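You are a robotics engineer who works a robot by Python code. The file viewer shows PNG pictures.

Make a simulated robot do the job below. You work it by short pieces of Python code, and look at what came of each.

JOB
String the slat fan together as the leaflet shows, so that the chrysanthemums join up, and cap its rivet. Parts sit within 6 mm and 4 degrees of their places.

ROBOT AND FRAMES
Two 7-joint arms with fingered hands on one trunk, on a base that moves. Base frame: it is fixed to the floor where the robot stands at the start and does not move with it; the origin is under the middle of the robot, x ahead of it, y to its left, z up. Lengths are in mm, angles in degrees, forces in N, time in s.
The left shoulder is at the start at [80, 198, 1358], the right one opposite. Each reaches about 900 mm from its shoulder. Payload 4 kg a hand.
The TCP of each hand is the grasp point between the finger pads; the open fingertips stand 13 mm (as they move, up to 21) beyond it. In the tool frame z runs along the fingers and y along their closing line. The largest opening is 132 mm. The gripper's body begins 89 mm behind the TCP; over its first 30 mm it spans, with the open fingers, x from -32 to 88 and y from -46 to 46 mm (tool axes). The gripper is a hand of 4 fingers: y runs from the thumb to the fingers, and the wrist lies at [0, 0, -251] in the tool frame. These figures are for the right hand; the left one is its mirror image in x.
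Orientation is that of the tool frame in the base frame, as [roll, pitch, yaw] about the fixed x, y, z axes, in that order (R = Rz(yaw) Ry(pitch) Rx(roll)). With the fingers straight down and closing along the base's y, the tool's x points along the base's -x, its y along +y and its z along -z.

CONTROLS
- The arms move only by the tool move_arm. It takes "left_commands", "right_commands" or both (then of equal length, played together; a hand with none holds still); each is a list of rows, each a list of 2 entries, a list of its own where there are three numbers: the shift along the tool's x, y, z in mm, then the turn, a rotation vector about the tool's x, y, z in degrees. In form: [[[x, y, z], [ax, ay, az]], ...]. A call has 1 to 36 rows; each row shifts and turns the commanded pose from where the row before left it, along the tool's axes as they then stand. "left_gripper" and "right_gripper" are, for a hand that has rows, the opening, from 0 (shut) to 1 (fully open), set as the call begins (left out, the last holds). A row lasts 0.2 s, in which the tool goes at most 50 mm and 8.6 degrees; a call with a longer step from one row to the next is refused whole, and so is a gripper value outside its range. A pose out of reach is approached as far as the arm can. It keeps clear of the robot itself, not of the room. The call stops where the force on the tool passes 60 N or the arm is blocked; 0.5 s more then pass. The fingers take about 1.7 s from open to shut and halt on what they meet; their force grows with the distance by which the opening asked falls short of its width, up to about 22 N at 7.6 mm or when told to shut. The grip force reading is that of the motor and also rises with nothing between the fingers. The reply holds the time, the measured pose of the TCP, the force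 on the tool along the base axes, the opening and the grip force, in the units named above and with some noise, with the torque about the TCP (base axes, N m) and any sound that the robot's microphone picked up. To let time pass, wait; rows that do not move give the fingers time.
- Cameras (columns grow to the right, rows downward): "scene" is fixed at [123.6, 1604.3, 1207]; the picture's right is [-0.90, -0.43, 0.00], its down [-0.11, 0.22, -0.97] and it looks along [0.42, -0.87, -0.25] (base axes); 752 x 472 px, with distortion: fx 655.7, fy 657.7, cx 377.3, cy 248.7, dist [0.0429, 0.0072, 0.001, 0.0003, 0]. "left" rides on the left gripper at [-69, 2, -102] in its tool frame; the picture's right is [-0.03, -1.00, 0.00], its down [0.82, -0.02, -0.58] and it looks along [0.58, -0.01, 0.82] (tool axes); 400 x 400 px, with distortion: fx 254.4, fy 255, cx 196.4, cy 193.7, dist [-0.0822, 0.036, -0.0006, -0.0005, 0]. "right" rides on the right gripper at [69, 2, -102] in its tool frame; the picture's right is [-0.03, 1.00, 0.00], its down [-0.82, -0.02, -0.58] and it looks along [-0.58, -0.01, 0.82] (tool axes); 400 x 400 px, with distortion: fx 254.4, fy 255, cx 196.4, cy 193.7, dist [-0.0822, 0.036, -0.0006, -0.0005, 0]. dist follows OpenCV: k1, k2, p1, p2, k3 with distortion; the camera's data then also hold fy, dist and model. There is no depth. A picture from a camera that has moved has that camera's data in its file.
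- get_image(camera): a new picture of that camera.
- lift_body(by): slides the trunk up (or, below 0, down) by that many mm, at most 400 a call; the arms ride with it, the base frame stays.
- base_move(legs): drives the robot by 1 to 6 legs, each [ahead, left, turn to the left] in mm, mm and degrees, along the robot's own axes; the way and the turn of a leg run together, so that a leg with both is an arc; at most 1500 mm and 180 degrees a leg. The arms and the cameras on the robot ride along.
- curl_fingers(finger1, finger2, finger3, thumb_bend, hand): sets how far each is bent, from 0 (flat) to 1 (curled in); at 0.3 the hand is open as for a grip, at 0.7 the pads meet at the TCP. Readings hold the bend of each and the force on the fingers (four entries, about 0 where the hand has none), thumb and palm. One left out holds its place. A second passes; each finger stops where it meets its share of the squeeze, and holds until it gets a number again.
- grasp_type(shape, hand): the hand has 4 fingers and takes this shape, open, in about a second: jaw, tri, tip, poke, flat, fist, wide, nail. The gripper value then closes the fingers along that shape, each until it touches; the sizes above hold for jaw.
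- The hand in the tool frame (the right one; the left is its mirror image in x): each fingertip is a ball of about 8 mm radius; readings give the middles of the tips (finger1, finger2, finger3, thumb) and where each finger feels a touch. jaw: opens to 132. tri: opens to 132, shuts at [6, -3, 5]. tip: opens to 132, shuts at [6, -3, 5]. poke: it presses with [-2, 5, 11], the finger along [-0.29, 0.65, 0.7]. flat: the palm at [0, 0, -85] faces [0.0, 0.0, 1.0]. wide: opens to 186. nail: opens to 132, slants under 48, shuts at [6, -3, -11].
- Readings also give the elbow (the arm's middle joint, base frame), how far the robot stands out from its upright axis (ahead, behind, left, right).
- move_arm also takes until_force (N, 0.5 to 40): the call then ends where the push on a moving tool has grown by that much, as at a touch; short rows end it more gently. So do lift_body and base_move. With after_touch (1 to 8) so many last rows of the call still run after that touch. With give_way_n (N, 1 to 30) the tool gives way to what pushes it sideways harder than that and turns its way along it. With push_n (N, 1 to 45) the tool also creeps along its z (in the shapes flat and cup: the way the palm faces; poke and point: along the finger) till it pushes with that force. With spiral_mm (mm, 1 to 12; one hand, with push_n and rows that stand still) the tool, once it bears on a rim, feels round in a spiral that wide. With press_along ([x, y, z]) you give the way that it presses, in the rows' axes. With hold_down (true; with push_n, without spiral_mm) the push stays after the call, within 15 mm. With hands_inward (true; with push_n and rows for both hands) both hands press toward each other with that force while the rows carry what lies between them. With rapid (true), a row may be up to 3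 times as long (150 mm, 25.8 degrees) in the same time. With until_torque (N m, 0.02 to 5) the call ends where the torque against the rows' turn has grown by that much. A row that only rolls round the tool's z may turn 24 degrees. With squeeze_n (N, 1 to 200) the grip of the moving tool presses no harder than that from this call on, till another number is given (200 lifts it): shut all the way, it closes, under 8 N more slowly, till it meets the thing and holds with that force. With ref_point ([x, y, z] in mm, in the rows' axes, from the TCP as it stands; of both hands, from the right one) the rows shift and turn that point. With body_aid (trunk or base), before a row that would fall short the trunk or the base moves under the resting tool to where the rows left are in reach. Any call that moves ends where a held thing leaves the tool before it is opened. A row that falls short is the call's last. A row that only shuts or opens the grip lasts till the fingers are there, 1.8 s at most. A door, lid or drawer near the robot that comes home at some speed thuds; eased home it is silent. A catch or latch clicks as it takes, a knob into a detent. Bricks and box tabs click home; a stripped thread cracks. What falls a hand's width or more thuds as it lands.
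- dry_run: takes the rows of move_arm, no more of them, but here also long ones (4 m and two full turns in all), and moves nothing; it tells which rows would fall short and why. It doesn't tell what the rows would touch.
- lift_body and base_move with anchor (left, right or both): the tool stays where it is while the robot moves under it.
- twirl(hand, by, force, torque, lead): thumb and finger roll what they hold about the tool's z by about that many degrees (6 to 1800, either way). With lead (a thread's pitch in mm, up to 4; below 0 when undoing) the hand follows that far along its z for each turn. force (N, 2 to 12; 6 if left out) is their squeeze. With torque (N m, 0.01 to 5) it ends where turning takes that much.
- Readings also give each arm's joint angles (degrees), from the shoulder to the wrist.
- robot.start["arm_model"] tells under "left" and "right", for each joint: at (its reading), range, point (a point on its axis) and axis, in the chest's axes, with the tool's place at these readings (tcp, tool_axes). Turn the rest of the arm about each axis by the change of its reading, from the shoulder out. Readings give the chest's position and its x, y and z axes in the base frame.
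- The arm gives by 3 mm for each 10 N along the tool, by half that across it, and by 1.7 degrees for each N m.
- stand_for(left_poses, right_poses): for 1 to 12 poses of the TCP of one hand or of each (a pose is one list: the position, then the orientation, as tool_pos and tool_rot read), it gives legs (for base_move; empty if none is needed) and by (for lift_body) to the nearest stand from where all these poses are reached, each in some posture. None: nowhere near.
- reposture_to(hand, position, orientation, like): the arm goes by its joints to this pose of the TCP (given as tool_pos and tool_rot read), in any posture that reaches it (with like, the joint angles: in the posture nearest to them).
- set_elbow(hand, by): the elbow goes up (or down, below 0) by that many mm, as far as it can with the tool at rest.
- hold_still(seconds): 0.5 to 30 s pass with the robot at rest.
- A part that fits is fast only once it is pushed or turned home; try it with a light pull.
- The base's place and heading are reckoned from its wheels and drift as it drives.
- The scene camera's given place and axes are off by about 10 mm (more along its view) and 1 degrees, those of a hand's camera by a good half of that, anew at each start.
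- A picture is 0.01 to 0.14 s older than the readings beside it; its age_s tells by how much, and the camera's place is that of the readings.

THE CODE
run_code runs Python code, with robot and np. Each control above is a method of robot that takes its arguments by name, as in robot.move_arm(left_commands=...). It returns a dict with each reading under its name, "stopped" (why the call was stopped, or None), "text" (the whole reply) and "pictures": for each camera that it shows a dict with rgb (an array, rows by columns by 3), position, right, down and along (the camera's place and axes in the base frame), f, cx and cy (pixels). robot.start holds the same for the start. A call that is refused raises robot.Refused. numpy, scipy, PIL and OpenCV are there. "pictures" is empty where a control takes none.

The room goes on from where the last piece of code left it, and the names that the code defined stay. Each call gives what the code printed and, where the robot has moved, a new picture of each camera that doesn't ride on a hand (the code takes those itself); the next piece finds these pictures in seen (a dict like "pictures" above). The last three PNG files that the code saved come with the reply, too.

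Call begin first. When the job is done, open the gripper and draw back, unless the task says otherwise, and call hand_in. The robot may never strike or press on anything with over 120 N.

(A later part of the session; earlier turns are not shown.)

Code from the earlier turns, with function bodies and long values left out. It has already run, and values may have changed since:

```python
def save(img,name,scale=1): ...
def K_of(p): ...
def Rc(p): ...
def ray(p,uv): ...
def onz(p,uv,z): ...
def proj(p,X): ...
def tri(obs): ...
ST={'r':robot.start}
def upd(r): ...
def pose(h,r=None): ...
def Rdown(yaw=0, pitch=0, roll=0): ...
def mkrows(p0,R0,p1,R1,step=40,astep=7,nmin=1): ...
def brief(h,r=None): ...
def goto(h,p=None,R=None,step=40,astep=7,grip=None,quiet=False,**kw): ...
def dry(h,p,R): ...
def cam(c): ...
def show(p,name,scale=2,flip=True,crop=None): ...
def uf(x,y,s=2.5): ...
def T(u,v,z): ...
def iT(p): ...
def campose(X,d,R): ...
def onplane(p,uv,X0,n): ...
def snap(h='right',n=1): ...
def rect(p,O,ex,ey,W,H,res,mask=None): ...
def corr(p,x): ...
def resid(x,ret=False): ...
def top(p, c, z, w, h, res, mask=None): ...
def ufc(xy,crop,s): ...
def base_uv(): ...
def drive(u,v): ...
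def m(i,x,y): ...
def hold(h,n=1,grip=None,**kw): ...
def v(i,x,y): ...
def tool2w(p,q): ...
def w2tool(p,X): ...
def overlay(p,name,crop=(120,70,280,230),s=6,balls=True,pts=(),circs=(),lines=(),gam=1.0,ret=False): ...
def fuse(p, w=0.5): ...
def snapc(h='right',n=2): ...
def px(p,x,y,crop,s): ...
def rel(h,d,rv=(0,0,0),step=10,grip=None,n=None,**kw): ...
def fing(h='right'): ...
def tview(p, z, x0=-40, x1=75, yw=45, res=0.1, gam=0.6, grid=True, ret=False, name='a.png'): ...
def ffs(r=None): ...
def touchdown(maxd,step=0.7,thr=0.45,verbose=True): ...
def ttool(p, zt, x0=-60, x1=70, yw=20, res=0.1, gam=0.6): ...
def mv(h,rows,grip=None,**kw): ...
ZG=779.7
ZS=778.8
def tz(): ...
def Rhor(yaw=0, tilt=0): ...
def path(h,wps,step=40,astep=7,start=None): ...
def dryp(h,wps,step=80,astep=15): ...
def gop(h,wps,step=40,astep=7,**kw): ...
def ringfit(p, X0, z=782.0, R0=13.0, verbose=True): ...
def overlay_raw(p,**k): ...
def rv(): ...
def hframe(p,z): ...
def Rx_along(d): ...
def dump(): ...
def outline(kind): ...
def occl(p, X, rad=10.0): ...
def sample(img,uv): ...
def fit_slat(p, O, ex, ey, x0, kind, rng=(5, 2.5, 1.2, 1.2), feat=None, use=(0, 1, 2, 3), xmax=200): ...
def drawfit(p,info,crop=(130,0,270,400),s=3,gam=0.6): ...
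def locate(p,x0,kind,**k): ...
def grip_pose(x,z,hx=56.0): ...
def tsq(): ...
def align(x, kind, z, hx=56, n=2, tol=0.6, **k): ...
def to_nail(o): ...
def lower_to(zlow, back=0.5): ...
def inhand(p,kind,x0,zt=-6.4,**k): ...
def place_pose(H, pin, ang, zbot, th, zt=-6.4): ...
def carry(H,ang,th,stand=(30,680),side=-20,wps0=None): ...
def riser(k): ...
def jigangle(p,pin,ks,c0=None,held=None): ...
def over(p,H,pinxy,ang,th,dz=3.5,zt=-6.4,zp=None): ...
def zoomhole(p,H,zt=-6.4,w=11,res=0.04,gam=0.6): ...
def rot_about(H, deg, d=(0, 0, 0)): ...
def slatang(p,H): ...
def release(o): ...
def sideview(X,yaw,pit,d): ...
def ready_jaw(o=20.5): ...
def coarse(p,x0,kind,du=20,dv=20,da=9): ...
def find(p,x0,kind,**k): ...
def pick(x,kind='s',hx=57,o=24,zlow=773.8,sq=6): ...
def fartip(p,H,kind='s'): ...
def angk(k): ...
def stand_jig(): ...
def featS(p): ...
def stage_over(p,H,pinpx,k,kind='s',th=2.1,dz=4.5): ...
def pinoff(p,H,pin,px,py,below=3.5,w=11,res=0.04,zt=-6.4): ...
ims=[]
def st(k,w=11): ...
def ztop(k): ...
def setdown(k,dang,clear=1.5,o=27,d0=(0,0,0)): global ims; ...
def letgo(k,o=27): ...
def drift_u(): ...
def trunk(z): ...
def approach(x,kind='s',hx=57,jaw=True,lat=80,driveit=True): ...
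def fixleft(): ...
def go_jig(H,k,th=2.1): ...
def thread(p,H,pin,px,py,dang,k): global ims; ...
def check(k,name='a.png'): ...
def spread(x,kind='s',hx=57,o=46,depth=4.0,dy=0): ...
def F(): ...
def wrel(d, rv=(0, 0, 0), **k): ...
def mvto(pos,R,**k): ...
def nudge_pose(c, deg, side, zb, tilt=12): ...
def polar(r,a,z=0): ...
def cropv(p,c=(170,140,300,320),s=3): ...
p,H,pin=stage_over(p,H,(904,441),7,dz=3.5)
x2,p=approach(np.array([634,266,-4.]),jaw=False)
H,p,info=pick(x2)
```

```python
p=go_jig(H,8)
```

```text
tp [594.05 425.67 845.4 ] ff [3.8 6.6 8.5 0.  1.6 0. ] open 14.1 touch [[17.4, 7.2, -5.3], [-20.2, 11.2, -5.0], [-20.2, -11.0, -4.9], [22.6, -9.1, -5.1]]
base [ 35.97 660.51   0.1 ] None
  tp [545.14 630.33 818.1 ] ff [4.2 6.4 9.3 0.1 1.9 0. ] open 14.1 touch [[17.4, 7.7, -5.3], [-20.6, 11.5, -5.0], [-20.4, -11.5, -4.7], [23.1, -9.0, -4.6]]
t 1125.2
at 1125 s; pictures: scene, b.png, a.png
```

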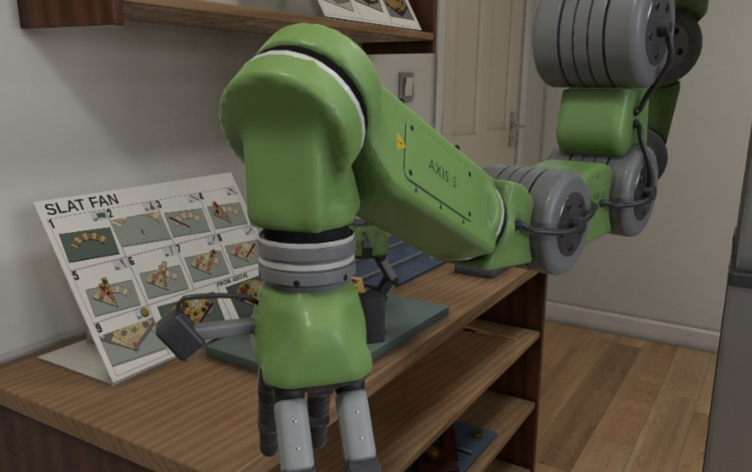

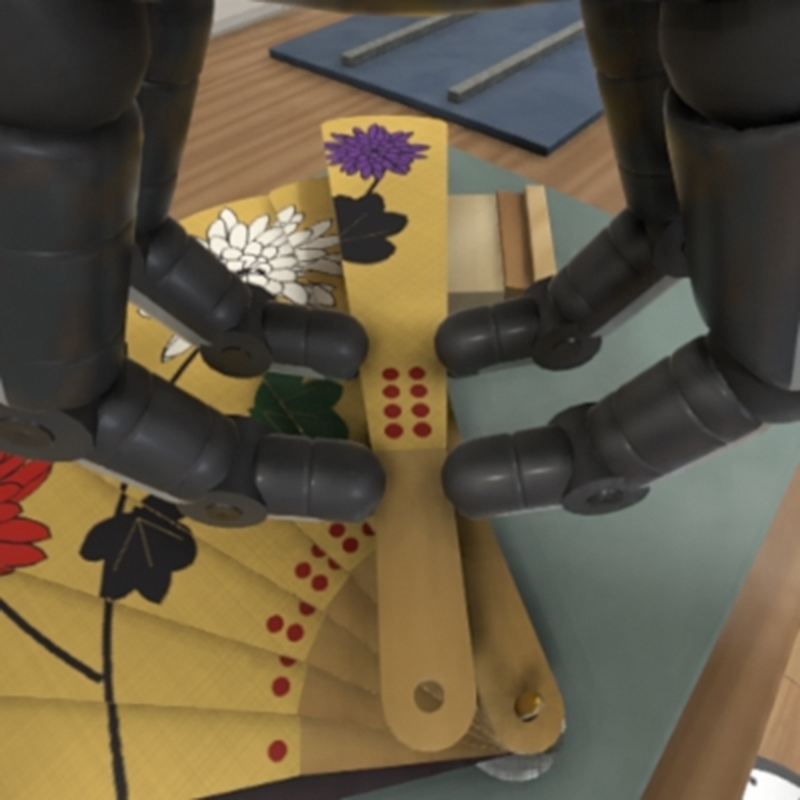

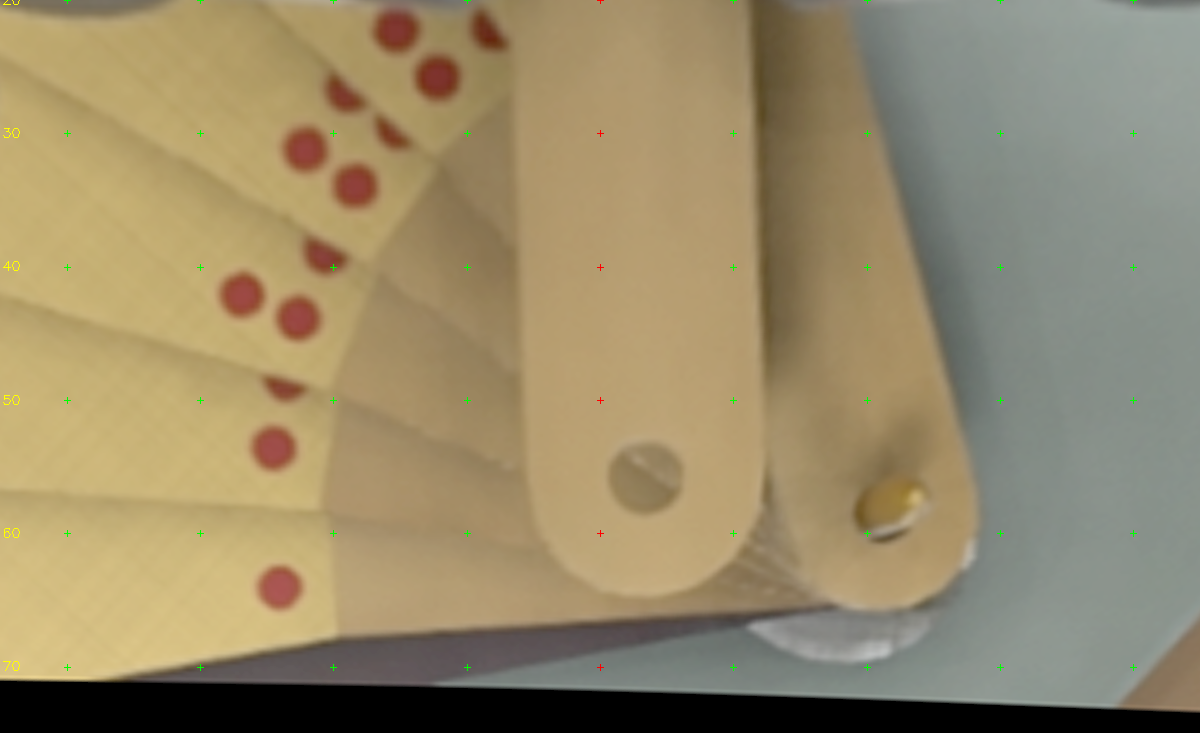

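```python
p,H,pin=stage_over(p,H,(914,495),8,dz=3.5)
```

```text
in hand [ 56.9   -2.91 177.96] n 94 34 rms 0.06 dw [-0.02  0.03  0.11]
move [  0.22 -20.79   6.01] [0.01 0.12 0.14]
  tp [526.81 617.2  812.5 ] ff [4.2 6.5 9.4 0.  1.7 0.1] open 14.1 touch [[16.8, 6.7, -5.2], [-20.9, 10.9, -4.8], [-20.1, -11.1, -4.4], [23.2, -9.4, -5.4]]
slat -49.58 jig [(9, 17, np.float64(-4.8), np.float64(4.3)), (10, 17, np.float64(-4.45), np.float64(6.4))] pin in tool [56.25 -1.81 -0.08] t 1127.6
at 1128 s; pictures: scene, a.png, b.png
```

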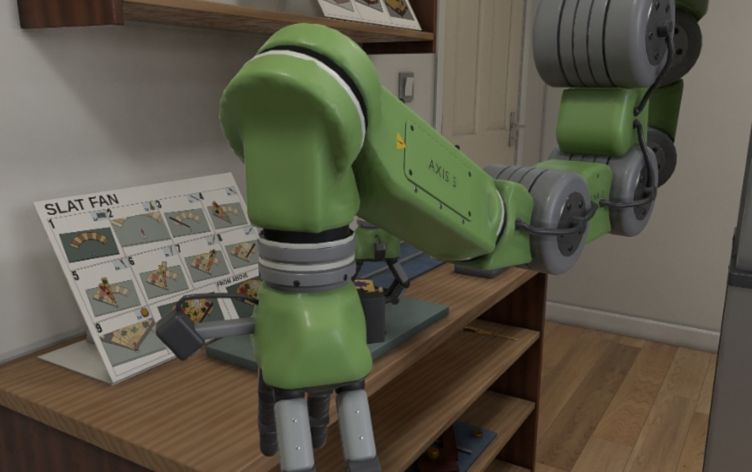

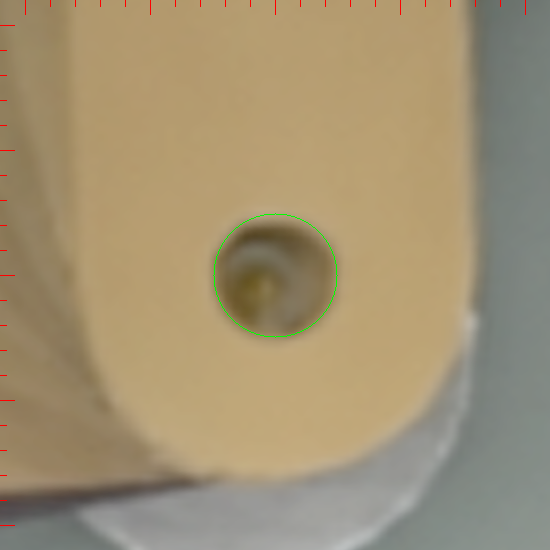

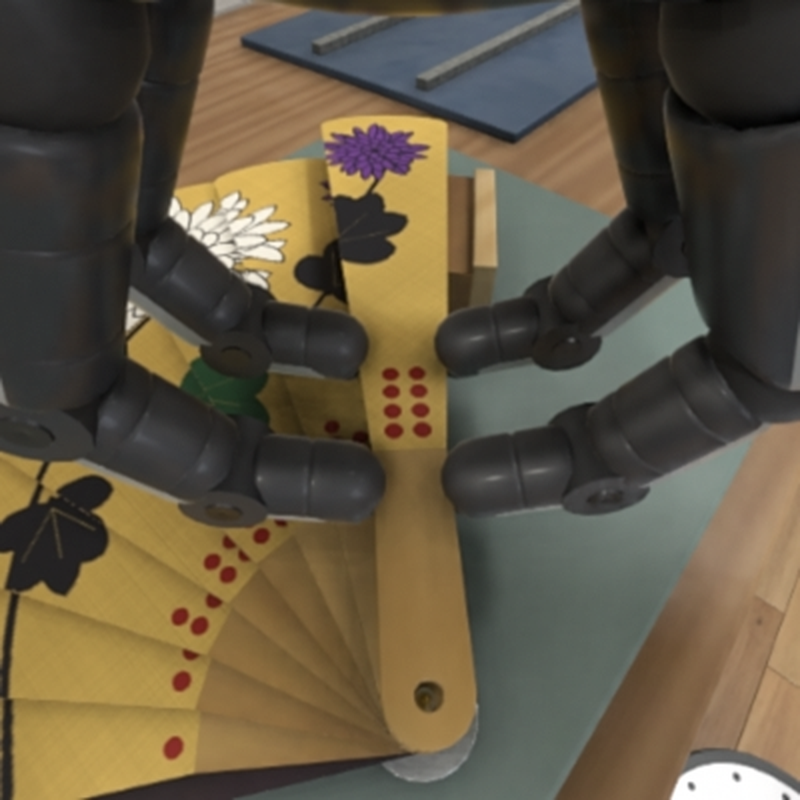

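```python
p=thread(p,H,pin,254,290,0.0,8)
```

```text
pin offset [-0.38  0.52]
  tp [529.54 617.13 807.3 ] ff [4.4 6.5 9.5 0.  1.7 0. ] open 14.1 touch [[16.9, 7.2, -4.6], [-19.7, 10.8, -5.0], [-19.4, -11.0, -4.9], [23.4, -8.1, -4.9]]
slat -49.65 jig [(9, 17, -4.25, 4.4), (10, 17, -4.1, 6.4)] pin [57.86 -2.91 -5.04] F [0.29, -0.27, 0.31] t 1129.5
  tp [529.34 617.11 803.5 ] ff [4.6 6.8 9.4 0.  2.  0. ] open 14.2 touch [[17.1, 7.7, -4.8], [-19.3, 10.6, -4.2], [-19.3, -11.2, -4.9], [23.1, -9.0, -5.0]]
slat -49.61 jig [(9, 17, -4.0, 5.5), (10, 17, -4.25, 6.6)] pin [57.87 -3.18 -9.04] F [-0.2, -0.14, 0.19] t 1131.2
at 1131 s; pictures: scene, a.png, b.png
```

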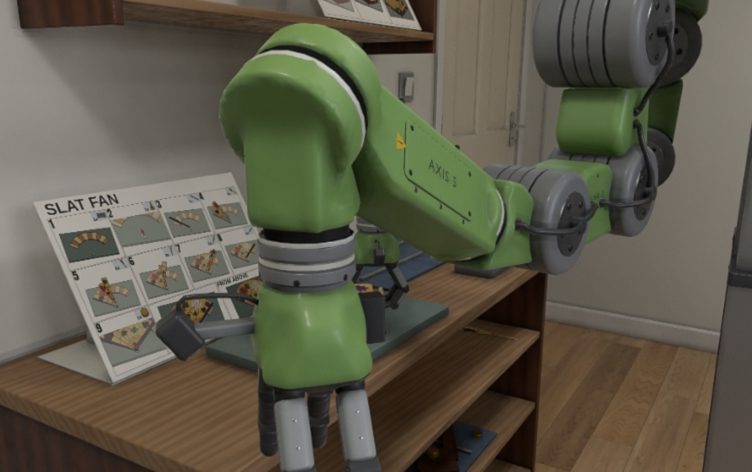

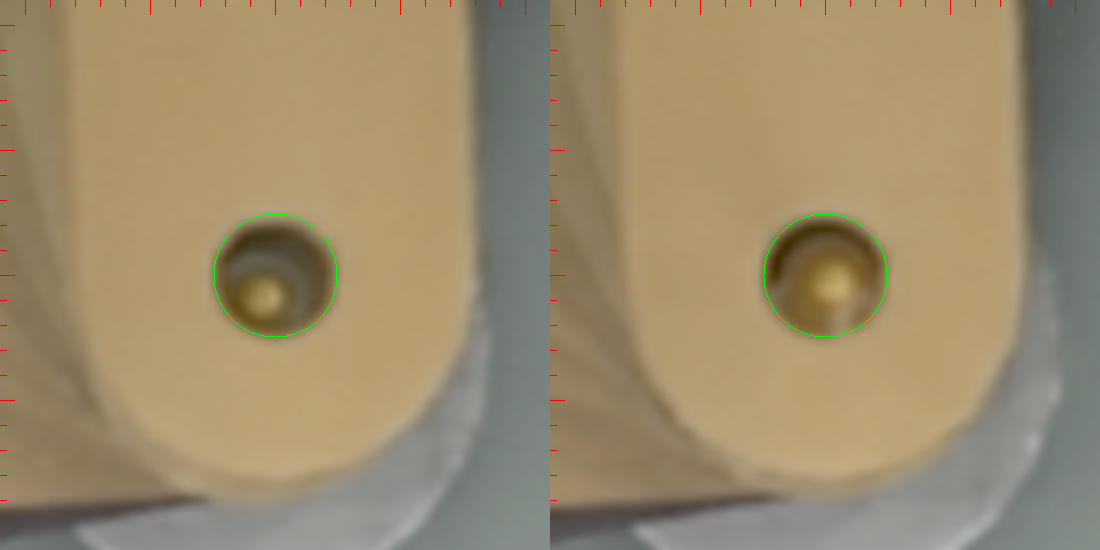

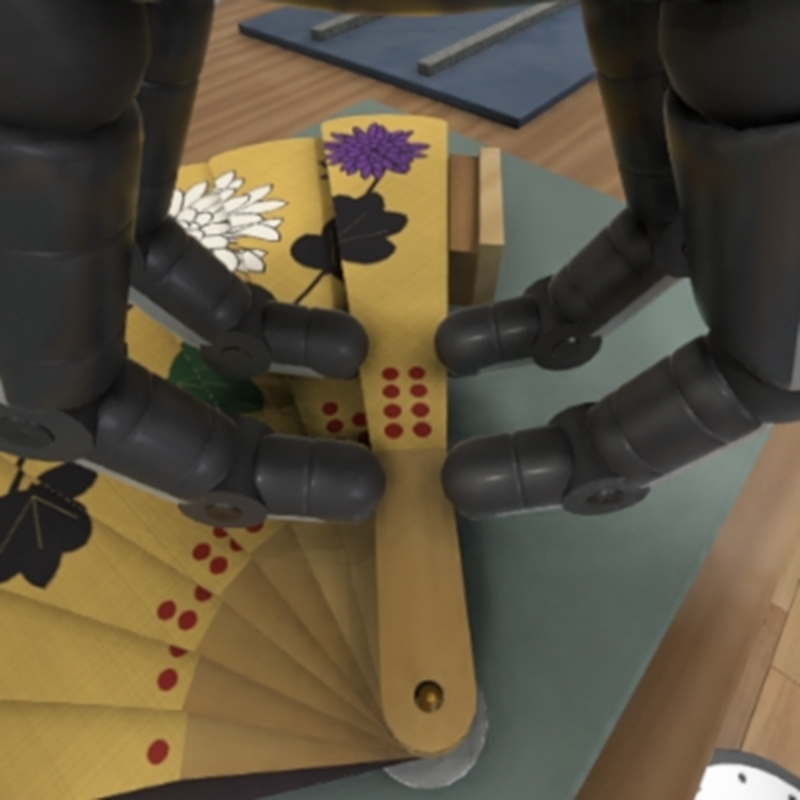

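```python
p=setdown(8,0.0,clear=2.0,d0=(0.4,-0.1,0));save(np.hstack(ims),'a.png');show(p,'b.png',2.5)
```

```text
tp [528.55 617.82 800.6 ] ff [4.7 6.9 9.4 0.  1.9 0. ] open 14.2 touch [[16.7, 7.2, -5.2], [-19.9, 10.4, -4.5], [-20.6, -11.3, -5.1], [23.0, -9.0, -5.1]]
slat -49.59 jig [(9, 17, -4.0, 4.7), (10, 17, -4.2, 6.3)] pin [ 56.51  -2.96 -12.8 ] F [0.26, 0.18, -0.64] t 1133.9
at 1134 s; pictures: scene, a.png, b.png
```

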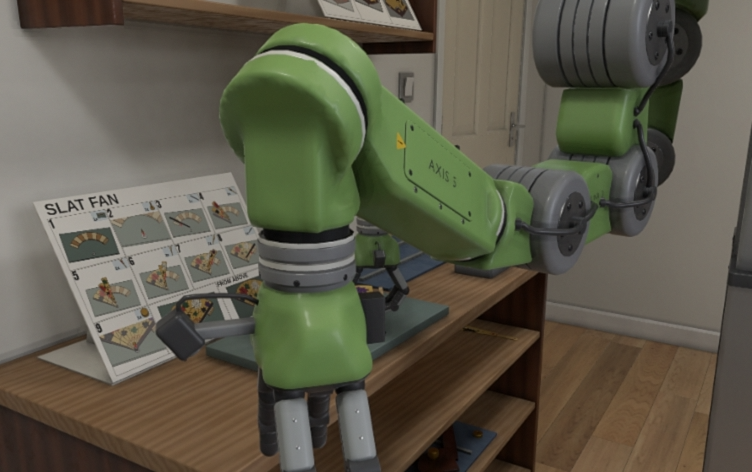

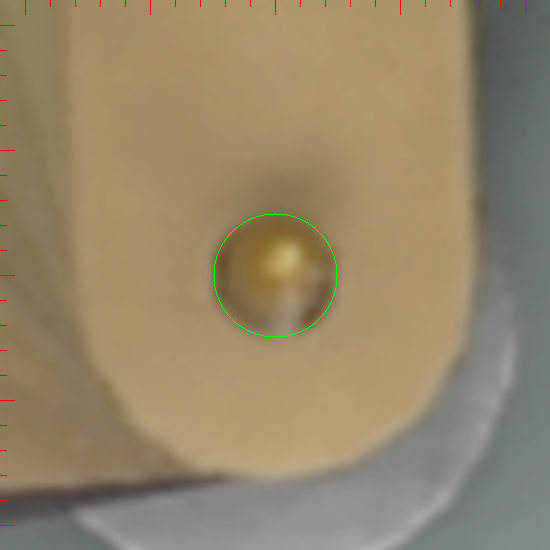

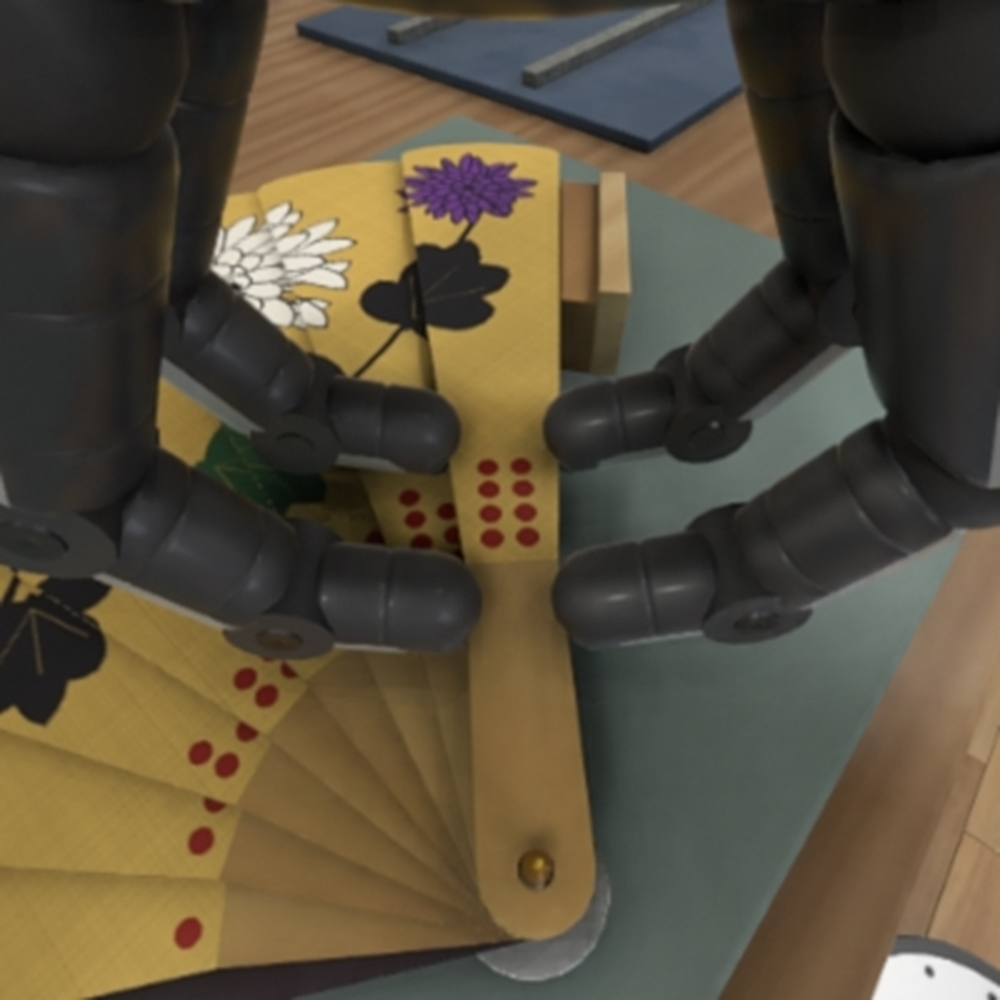

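```python
rel('right',[0,0,0.7]);p=letgo(8)
q=check(8,name='c.png')
```

```text
tp [530.   617.49 799.6 ] ff [0.  0.  0.  0.  0.1 0. ] open 25.5 touch None
  tp [530.   617.49 799.6 ] ff [0.  0.  0.1 0.  0.  0.1] open 25.5 touch None
slat -49.62 jig [(9, 17, -3.9, 4.8), (10, 17, -4.15, 6.6)] pin [ 57.86  -3.14 -13.26] F [0.24, 0.42, 0.23] t 1137.1
tcp [544.25 573.65 853.47]
jig [(9, 17, np.float64(-3.95), np.float64(5.8)), (10, 17, np.float64(-4.2), np.float64(6.0))]
at 1144 s; pictures: scene, b.png, a.png, c.png
```

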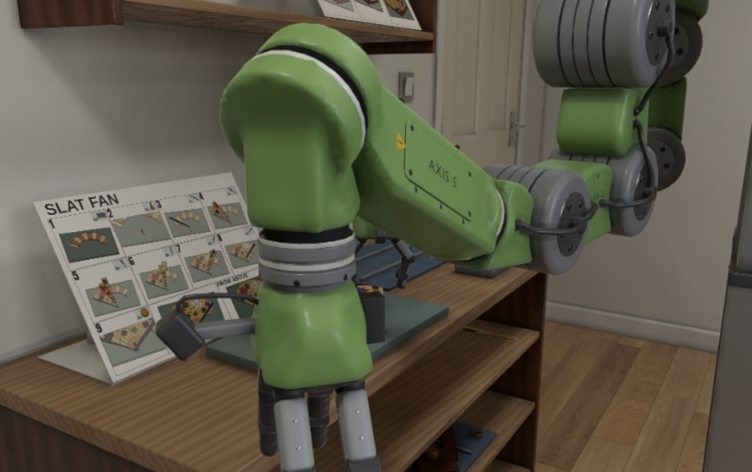

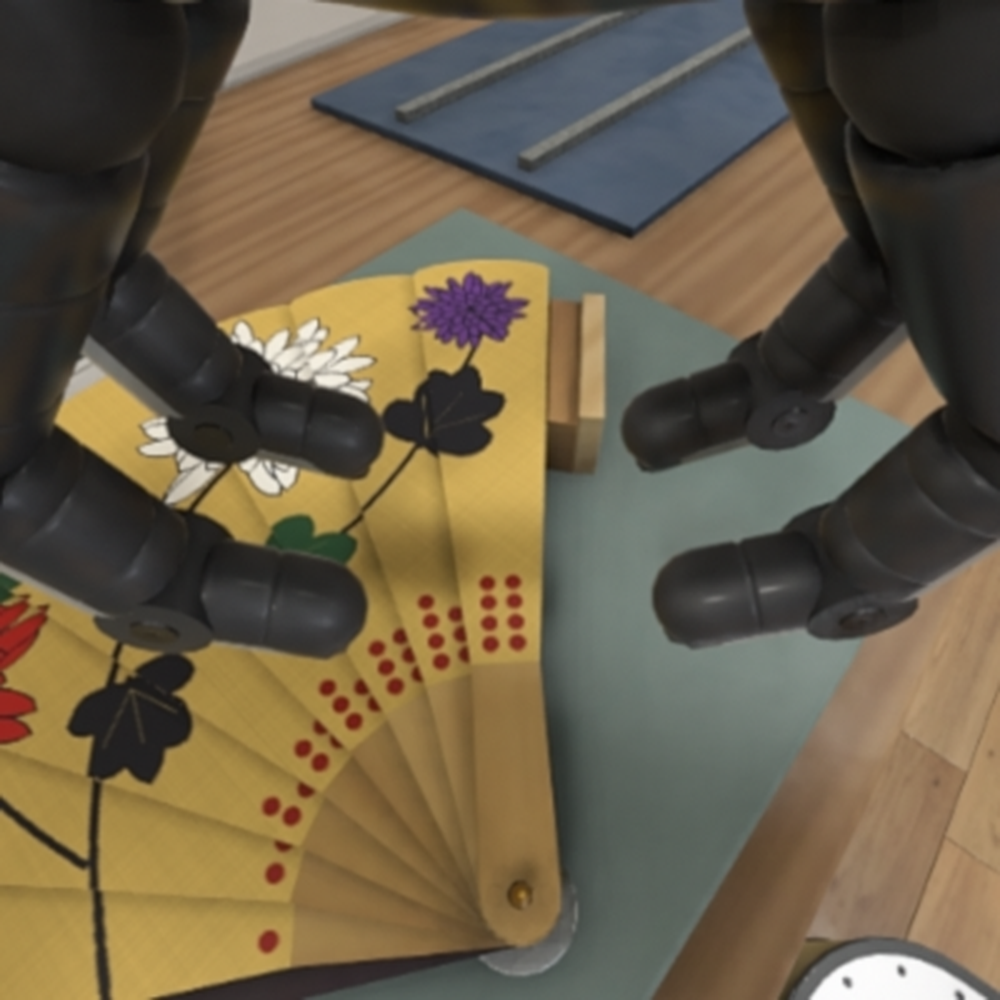

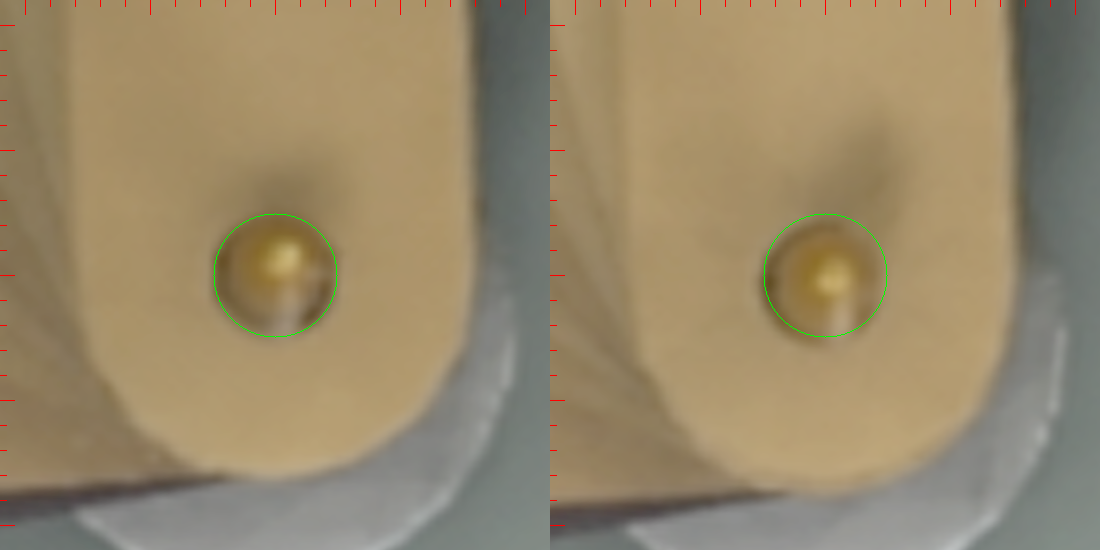

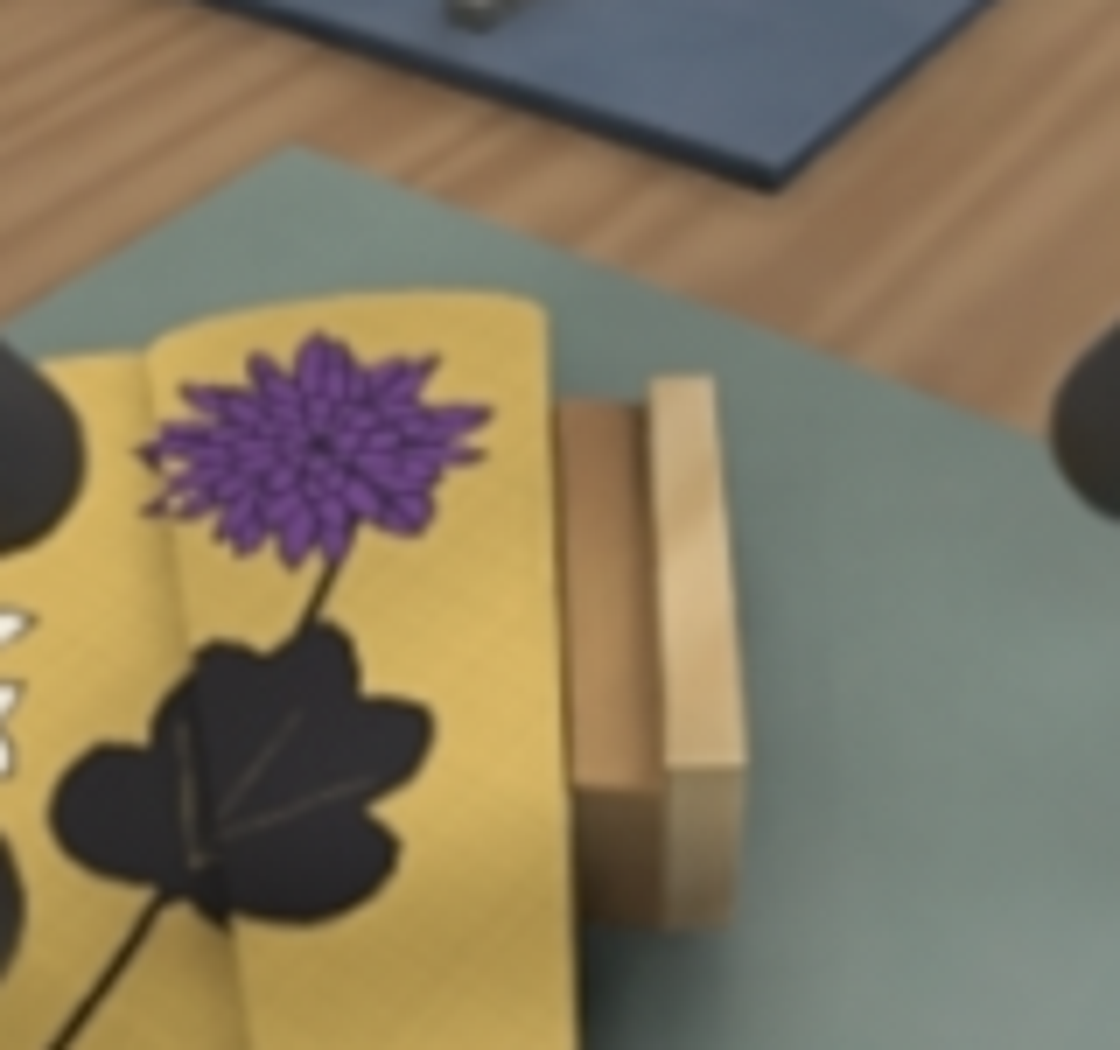

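```python
PT=pin.copy();JC=-4.2
x2,p=approach(np.array([623,-41,-2.]),kind='g',hx=60,jaw=False);fixleft()
if p is not None: tview(p,ZG,x0=-170,x1=72,yw=120,res=0.25,gam=0.8,name='c.png')
```

```text
base [ 97.45 179.51   0.1 ] None
chest 1263.1 left z 939.8
coarse [622.5  -46.    -2.75]
fit [614.79 -45.68  -2.46] n 95 7 rms 0.18 dw [-0.4  -0.06  0.18]
[3.0, 15.2, 37.3, 51.7, 132.6, 130.8, 41.6] [121.3, 168.5, 1263.1]
left z 939.8
at 1153 s; pictures: scene, a.png, c.png
```

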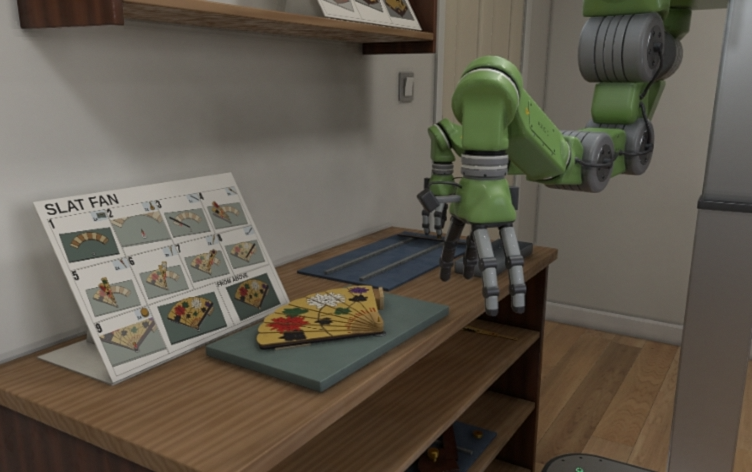

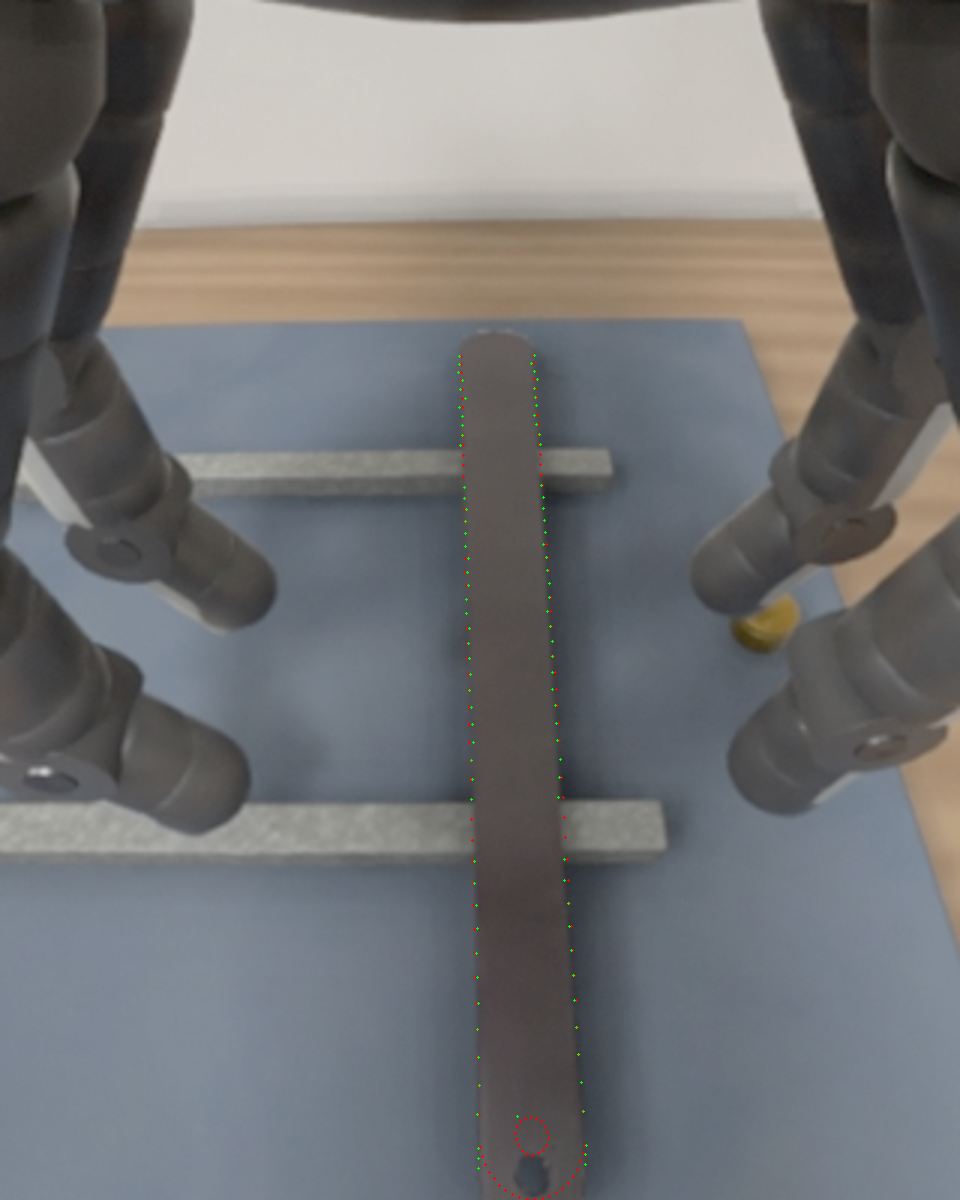

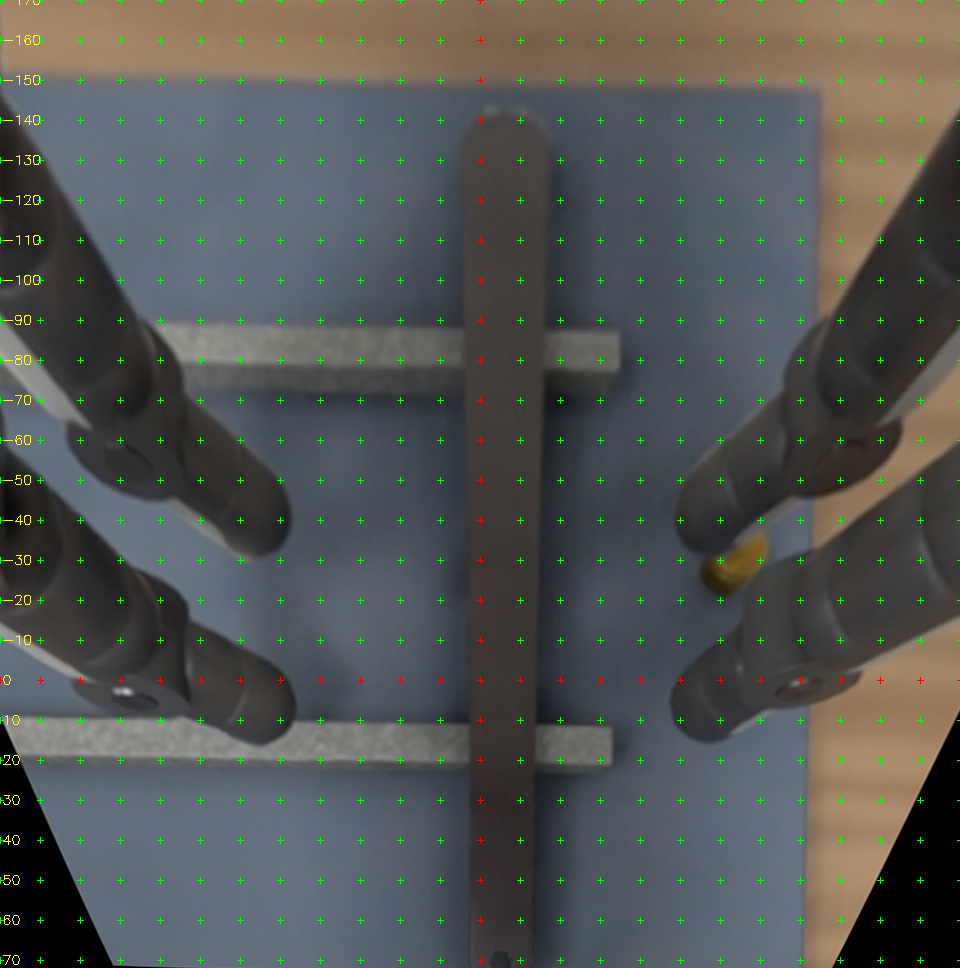

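```python
x2=np.array([610.5,-45.5,-2.46])
pos,R=grip_pose(x2,810,60);mvto(pos,R)
p=snapc(n=3);x2,info=locate(p,x2,'g',rng=(2.5,1.5,1.2))
save(drawfit(p,info,crop=(40,0,360,400)),'a.png');print(ST['r']['chest position'],base_uv(),ST['r']['right_joint angles'])
```

```text
fit [612.69 -46.17  -2.45] n 130 39 rms 0.16 dw [-0.37  0.26  0.14]
[121.1, 168.4, 1263.1] [ 97.44 179.61   0.2 ] [3.6, 12.2, 38.4, 53.8, 132.3, 131.2, 41.3]
at 1154 s; pictures: scene, a.png
```

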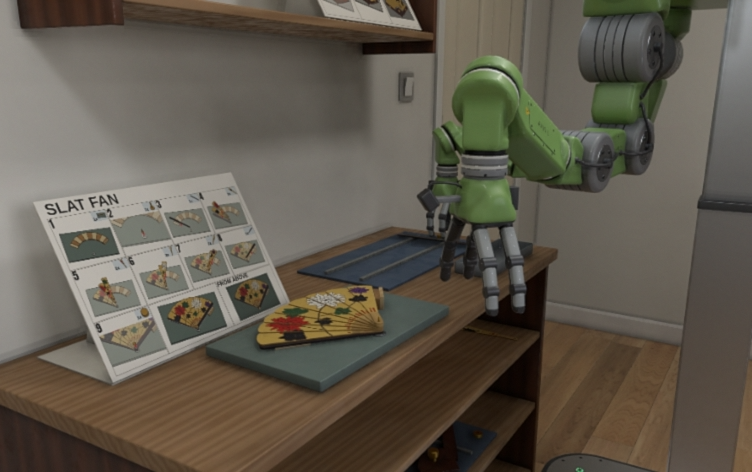

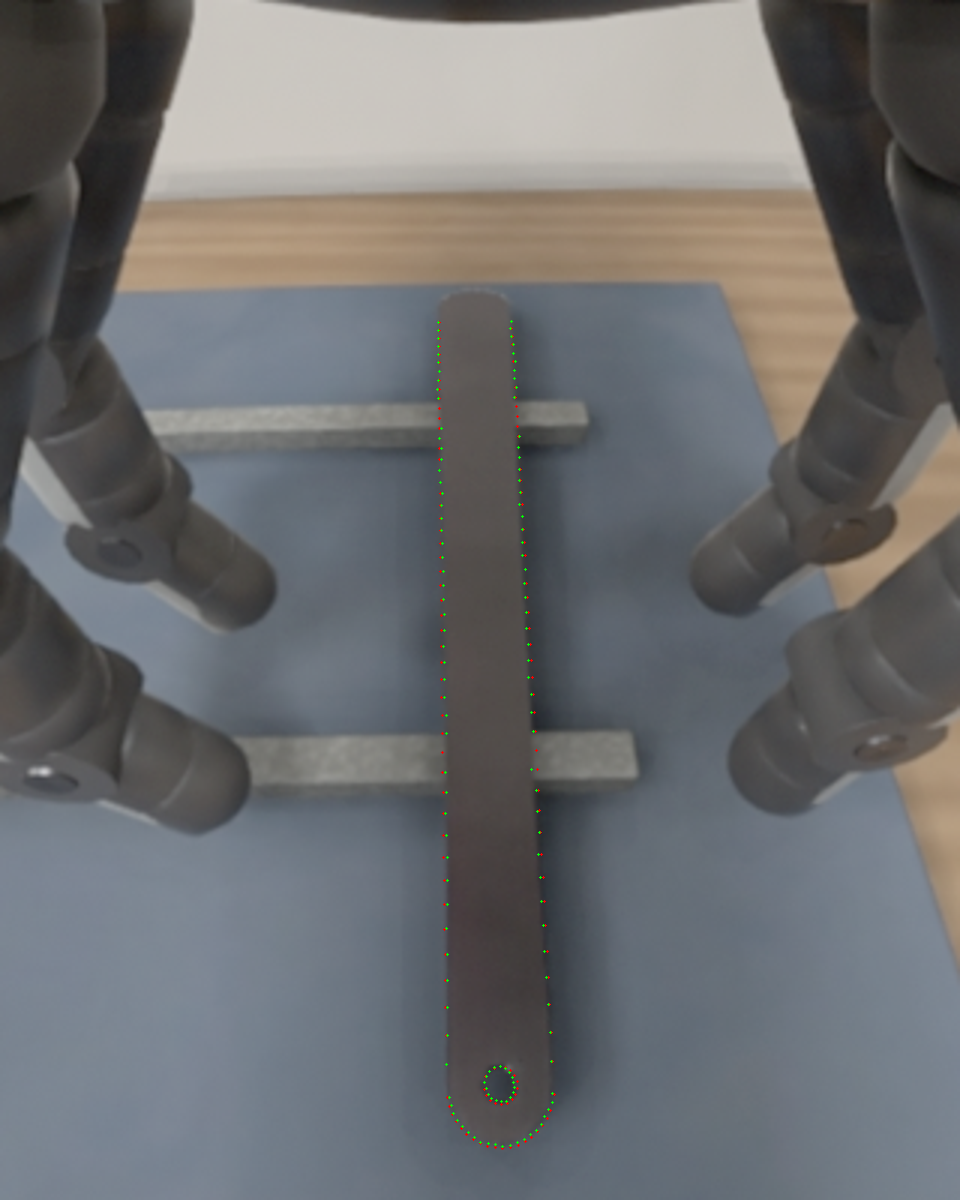

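```python
H,p,info=pick(x2,'g',hx=58,o=19.5)
save(drawfit(p,info,crop=(40,0,360,400)),'a.png')
```

```text
fit [612.73 -46.17  -2.48] n 127 39 rms 0.18 dw [-0.36  0.23  0.11]
  corr [ 0.71  0.12 23.37] [-0.07  0.16 -0.18]
fit [612.38 -47.05  -2.48] n 127 39 rms 0.16 dw [-0.37  0.17  0.11]
  corr [ 0.02 -0.21 -0.69] [-0.05 -0.02 -0.15]
  lowered to 773.8 hit False
  tp [670.  -47.6 771.6] ff [0. 0. 0. 0. 0. 0.] open 19.8 touch None
  z 771.3463719152912
fit [611.85 -45.51  -2.41] n 119 39 rms 0.13 dw [-0.23  0.15  0.09]
  slat in tool [58.05 -0.31 -7.48]
  tp [670.43 -46.24 771.4 ] ff [3.4 4.2 5.6 0.  2.4 0. ] open 13.4 touch [[17.2, 7.8, -7.7], [-18.5, 7.1, -8.5], [-18.2, -8.0, -6.2], [17.9, -8.4, -8.0]]
t 1168.7
  tp [670.7  -46.81 781.9 ] ff [2.  4.6 5.2 0.1 1.8 0. ] open 13.3 touch [[16.8, 8.2, -6.3], [-17.5, 7.9, -6.9], [-16.8, -8.1, -7.1], [17.4, -8.6, -7.6]]
in hand [ 58.07  -1.25 179.31] n 105 39 rms 0.09 dw [-0.25  0.11  0.18]
at 1170 s; pictures: scene, a.png
```

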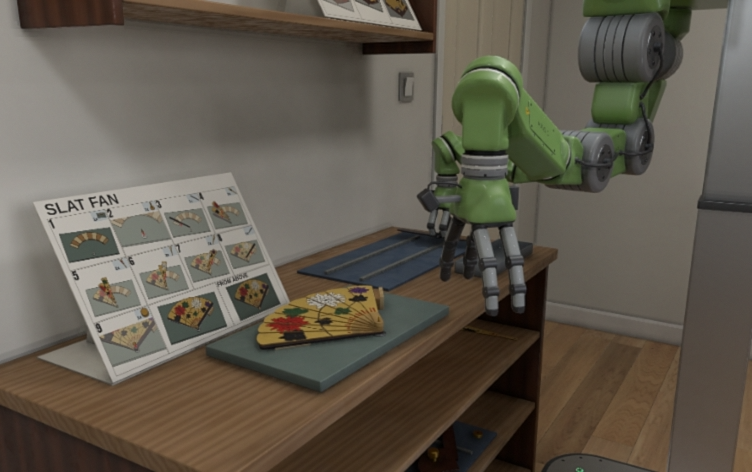

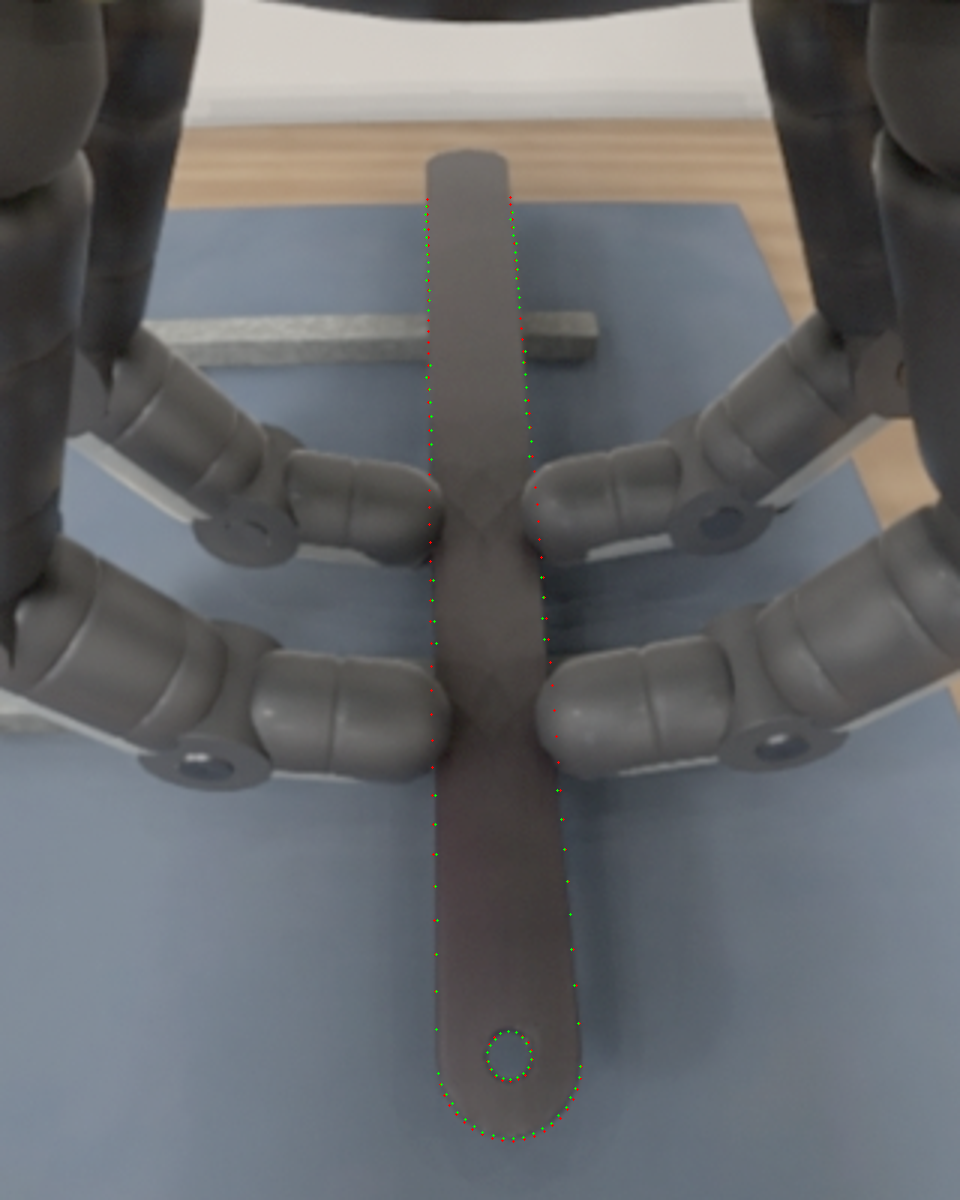

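```python
p1=p
upd(robot.hold_still(seconds=2.0));p=snapc(n=2);tsq();H,info=inhand(p,'g',H,rng=(1.5,1.2))
save(np.hstack([cropv(p1,(130,30,270,400),2.5),cropv(p,(130,30,270,400),2.5)]),'a.png')
```

```text
tp [670.7  -46.81 781.9 ] ff [2.1 4.6 5.2 0.  1.6 0. ] open 13.3 touch [[17.0, 7.7, -5.9], [-17.0, 8.4, -6.3], [-16.6, -8.9, -6.2], [16.8, -8.1, -7.0]]
in hand [ 58.14  -1.22 179.32] n 103 39 rms 0.10 dw [-0.29  0.09  0.27]
at 1173 s; pictures: scene, a.png
```

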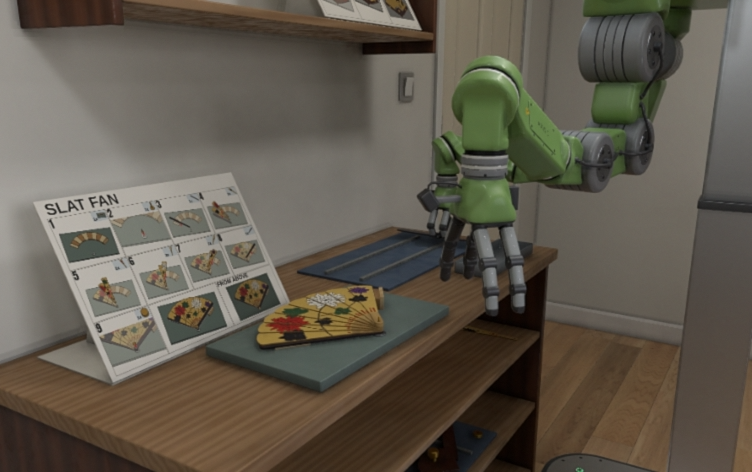

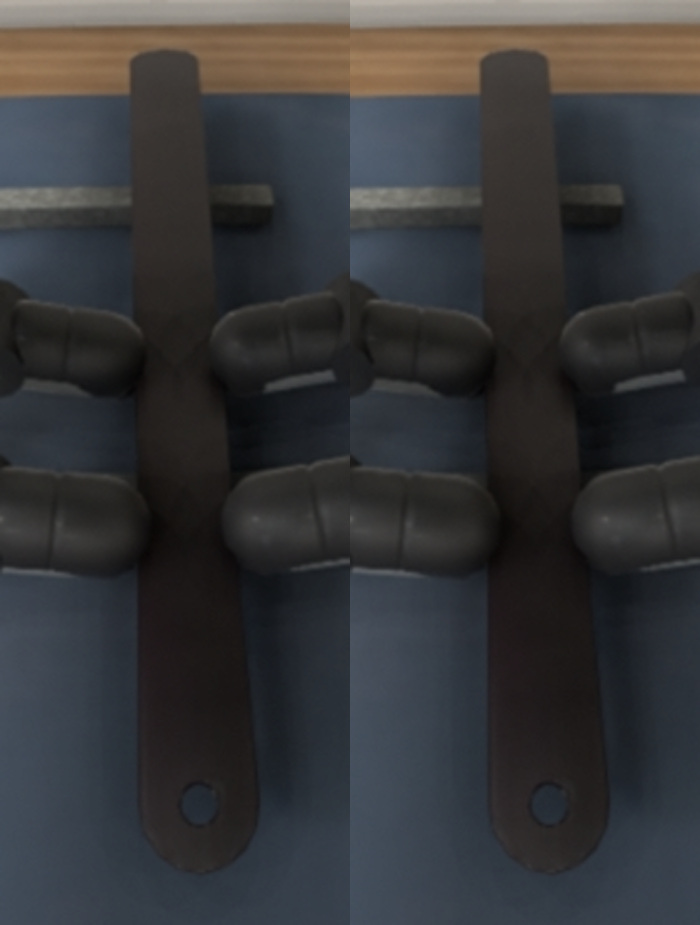

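```python
p=go_jig(H,9,th=3.0)
```

```text
tp [585.25 126.47 847.8 ] ff [2.1 4.8 4.1 0.1 2.2 0. ] open 12.0 touch [[18.4, 6.5, -5.5], [-19.9, 8.2, -7.0], [-18.1, -8.8, -5.0], [19.2, -9.0, -4.9]]
base [ 35.03 661.6    0.  ] None
  tp [539.23 624.37 821.4 ] ff [2.3 6.1 4.6 0.  2.  0. ] open 12.0 touch [[18.1, 7.9, -5.1], [-17.9, 8.2, -7.0], [-17.8, -9.0, -4.8], [18.2, -9.0, -4.2]]
t 1179.8
at 1180 s; pictures: scene, b.png, a.png
```

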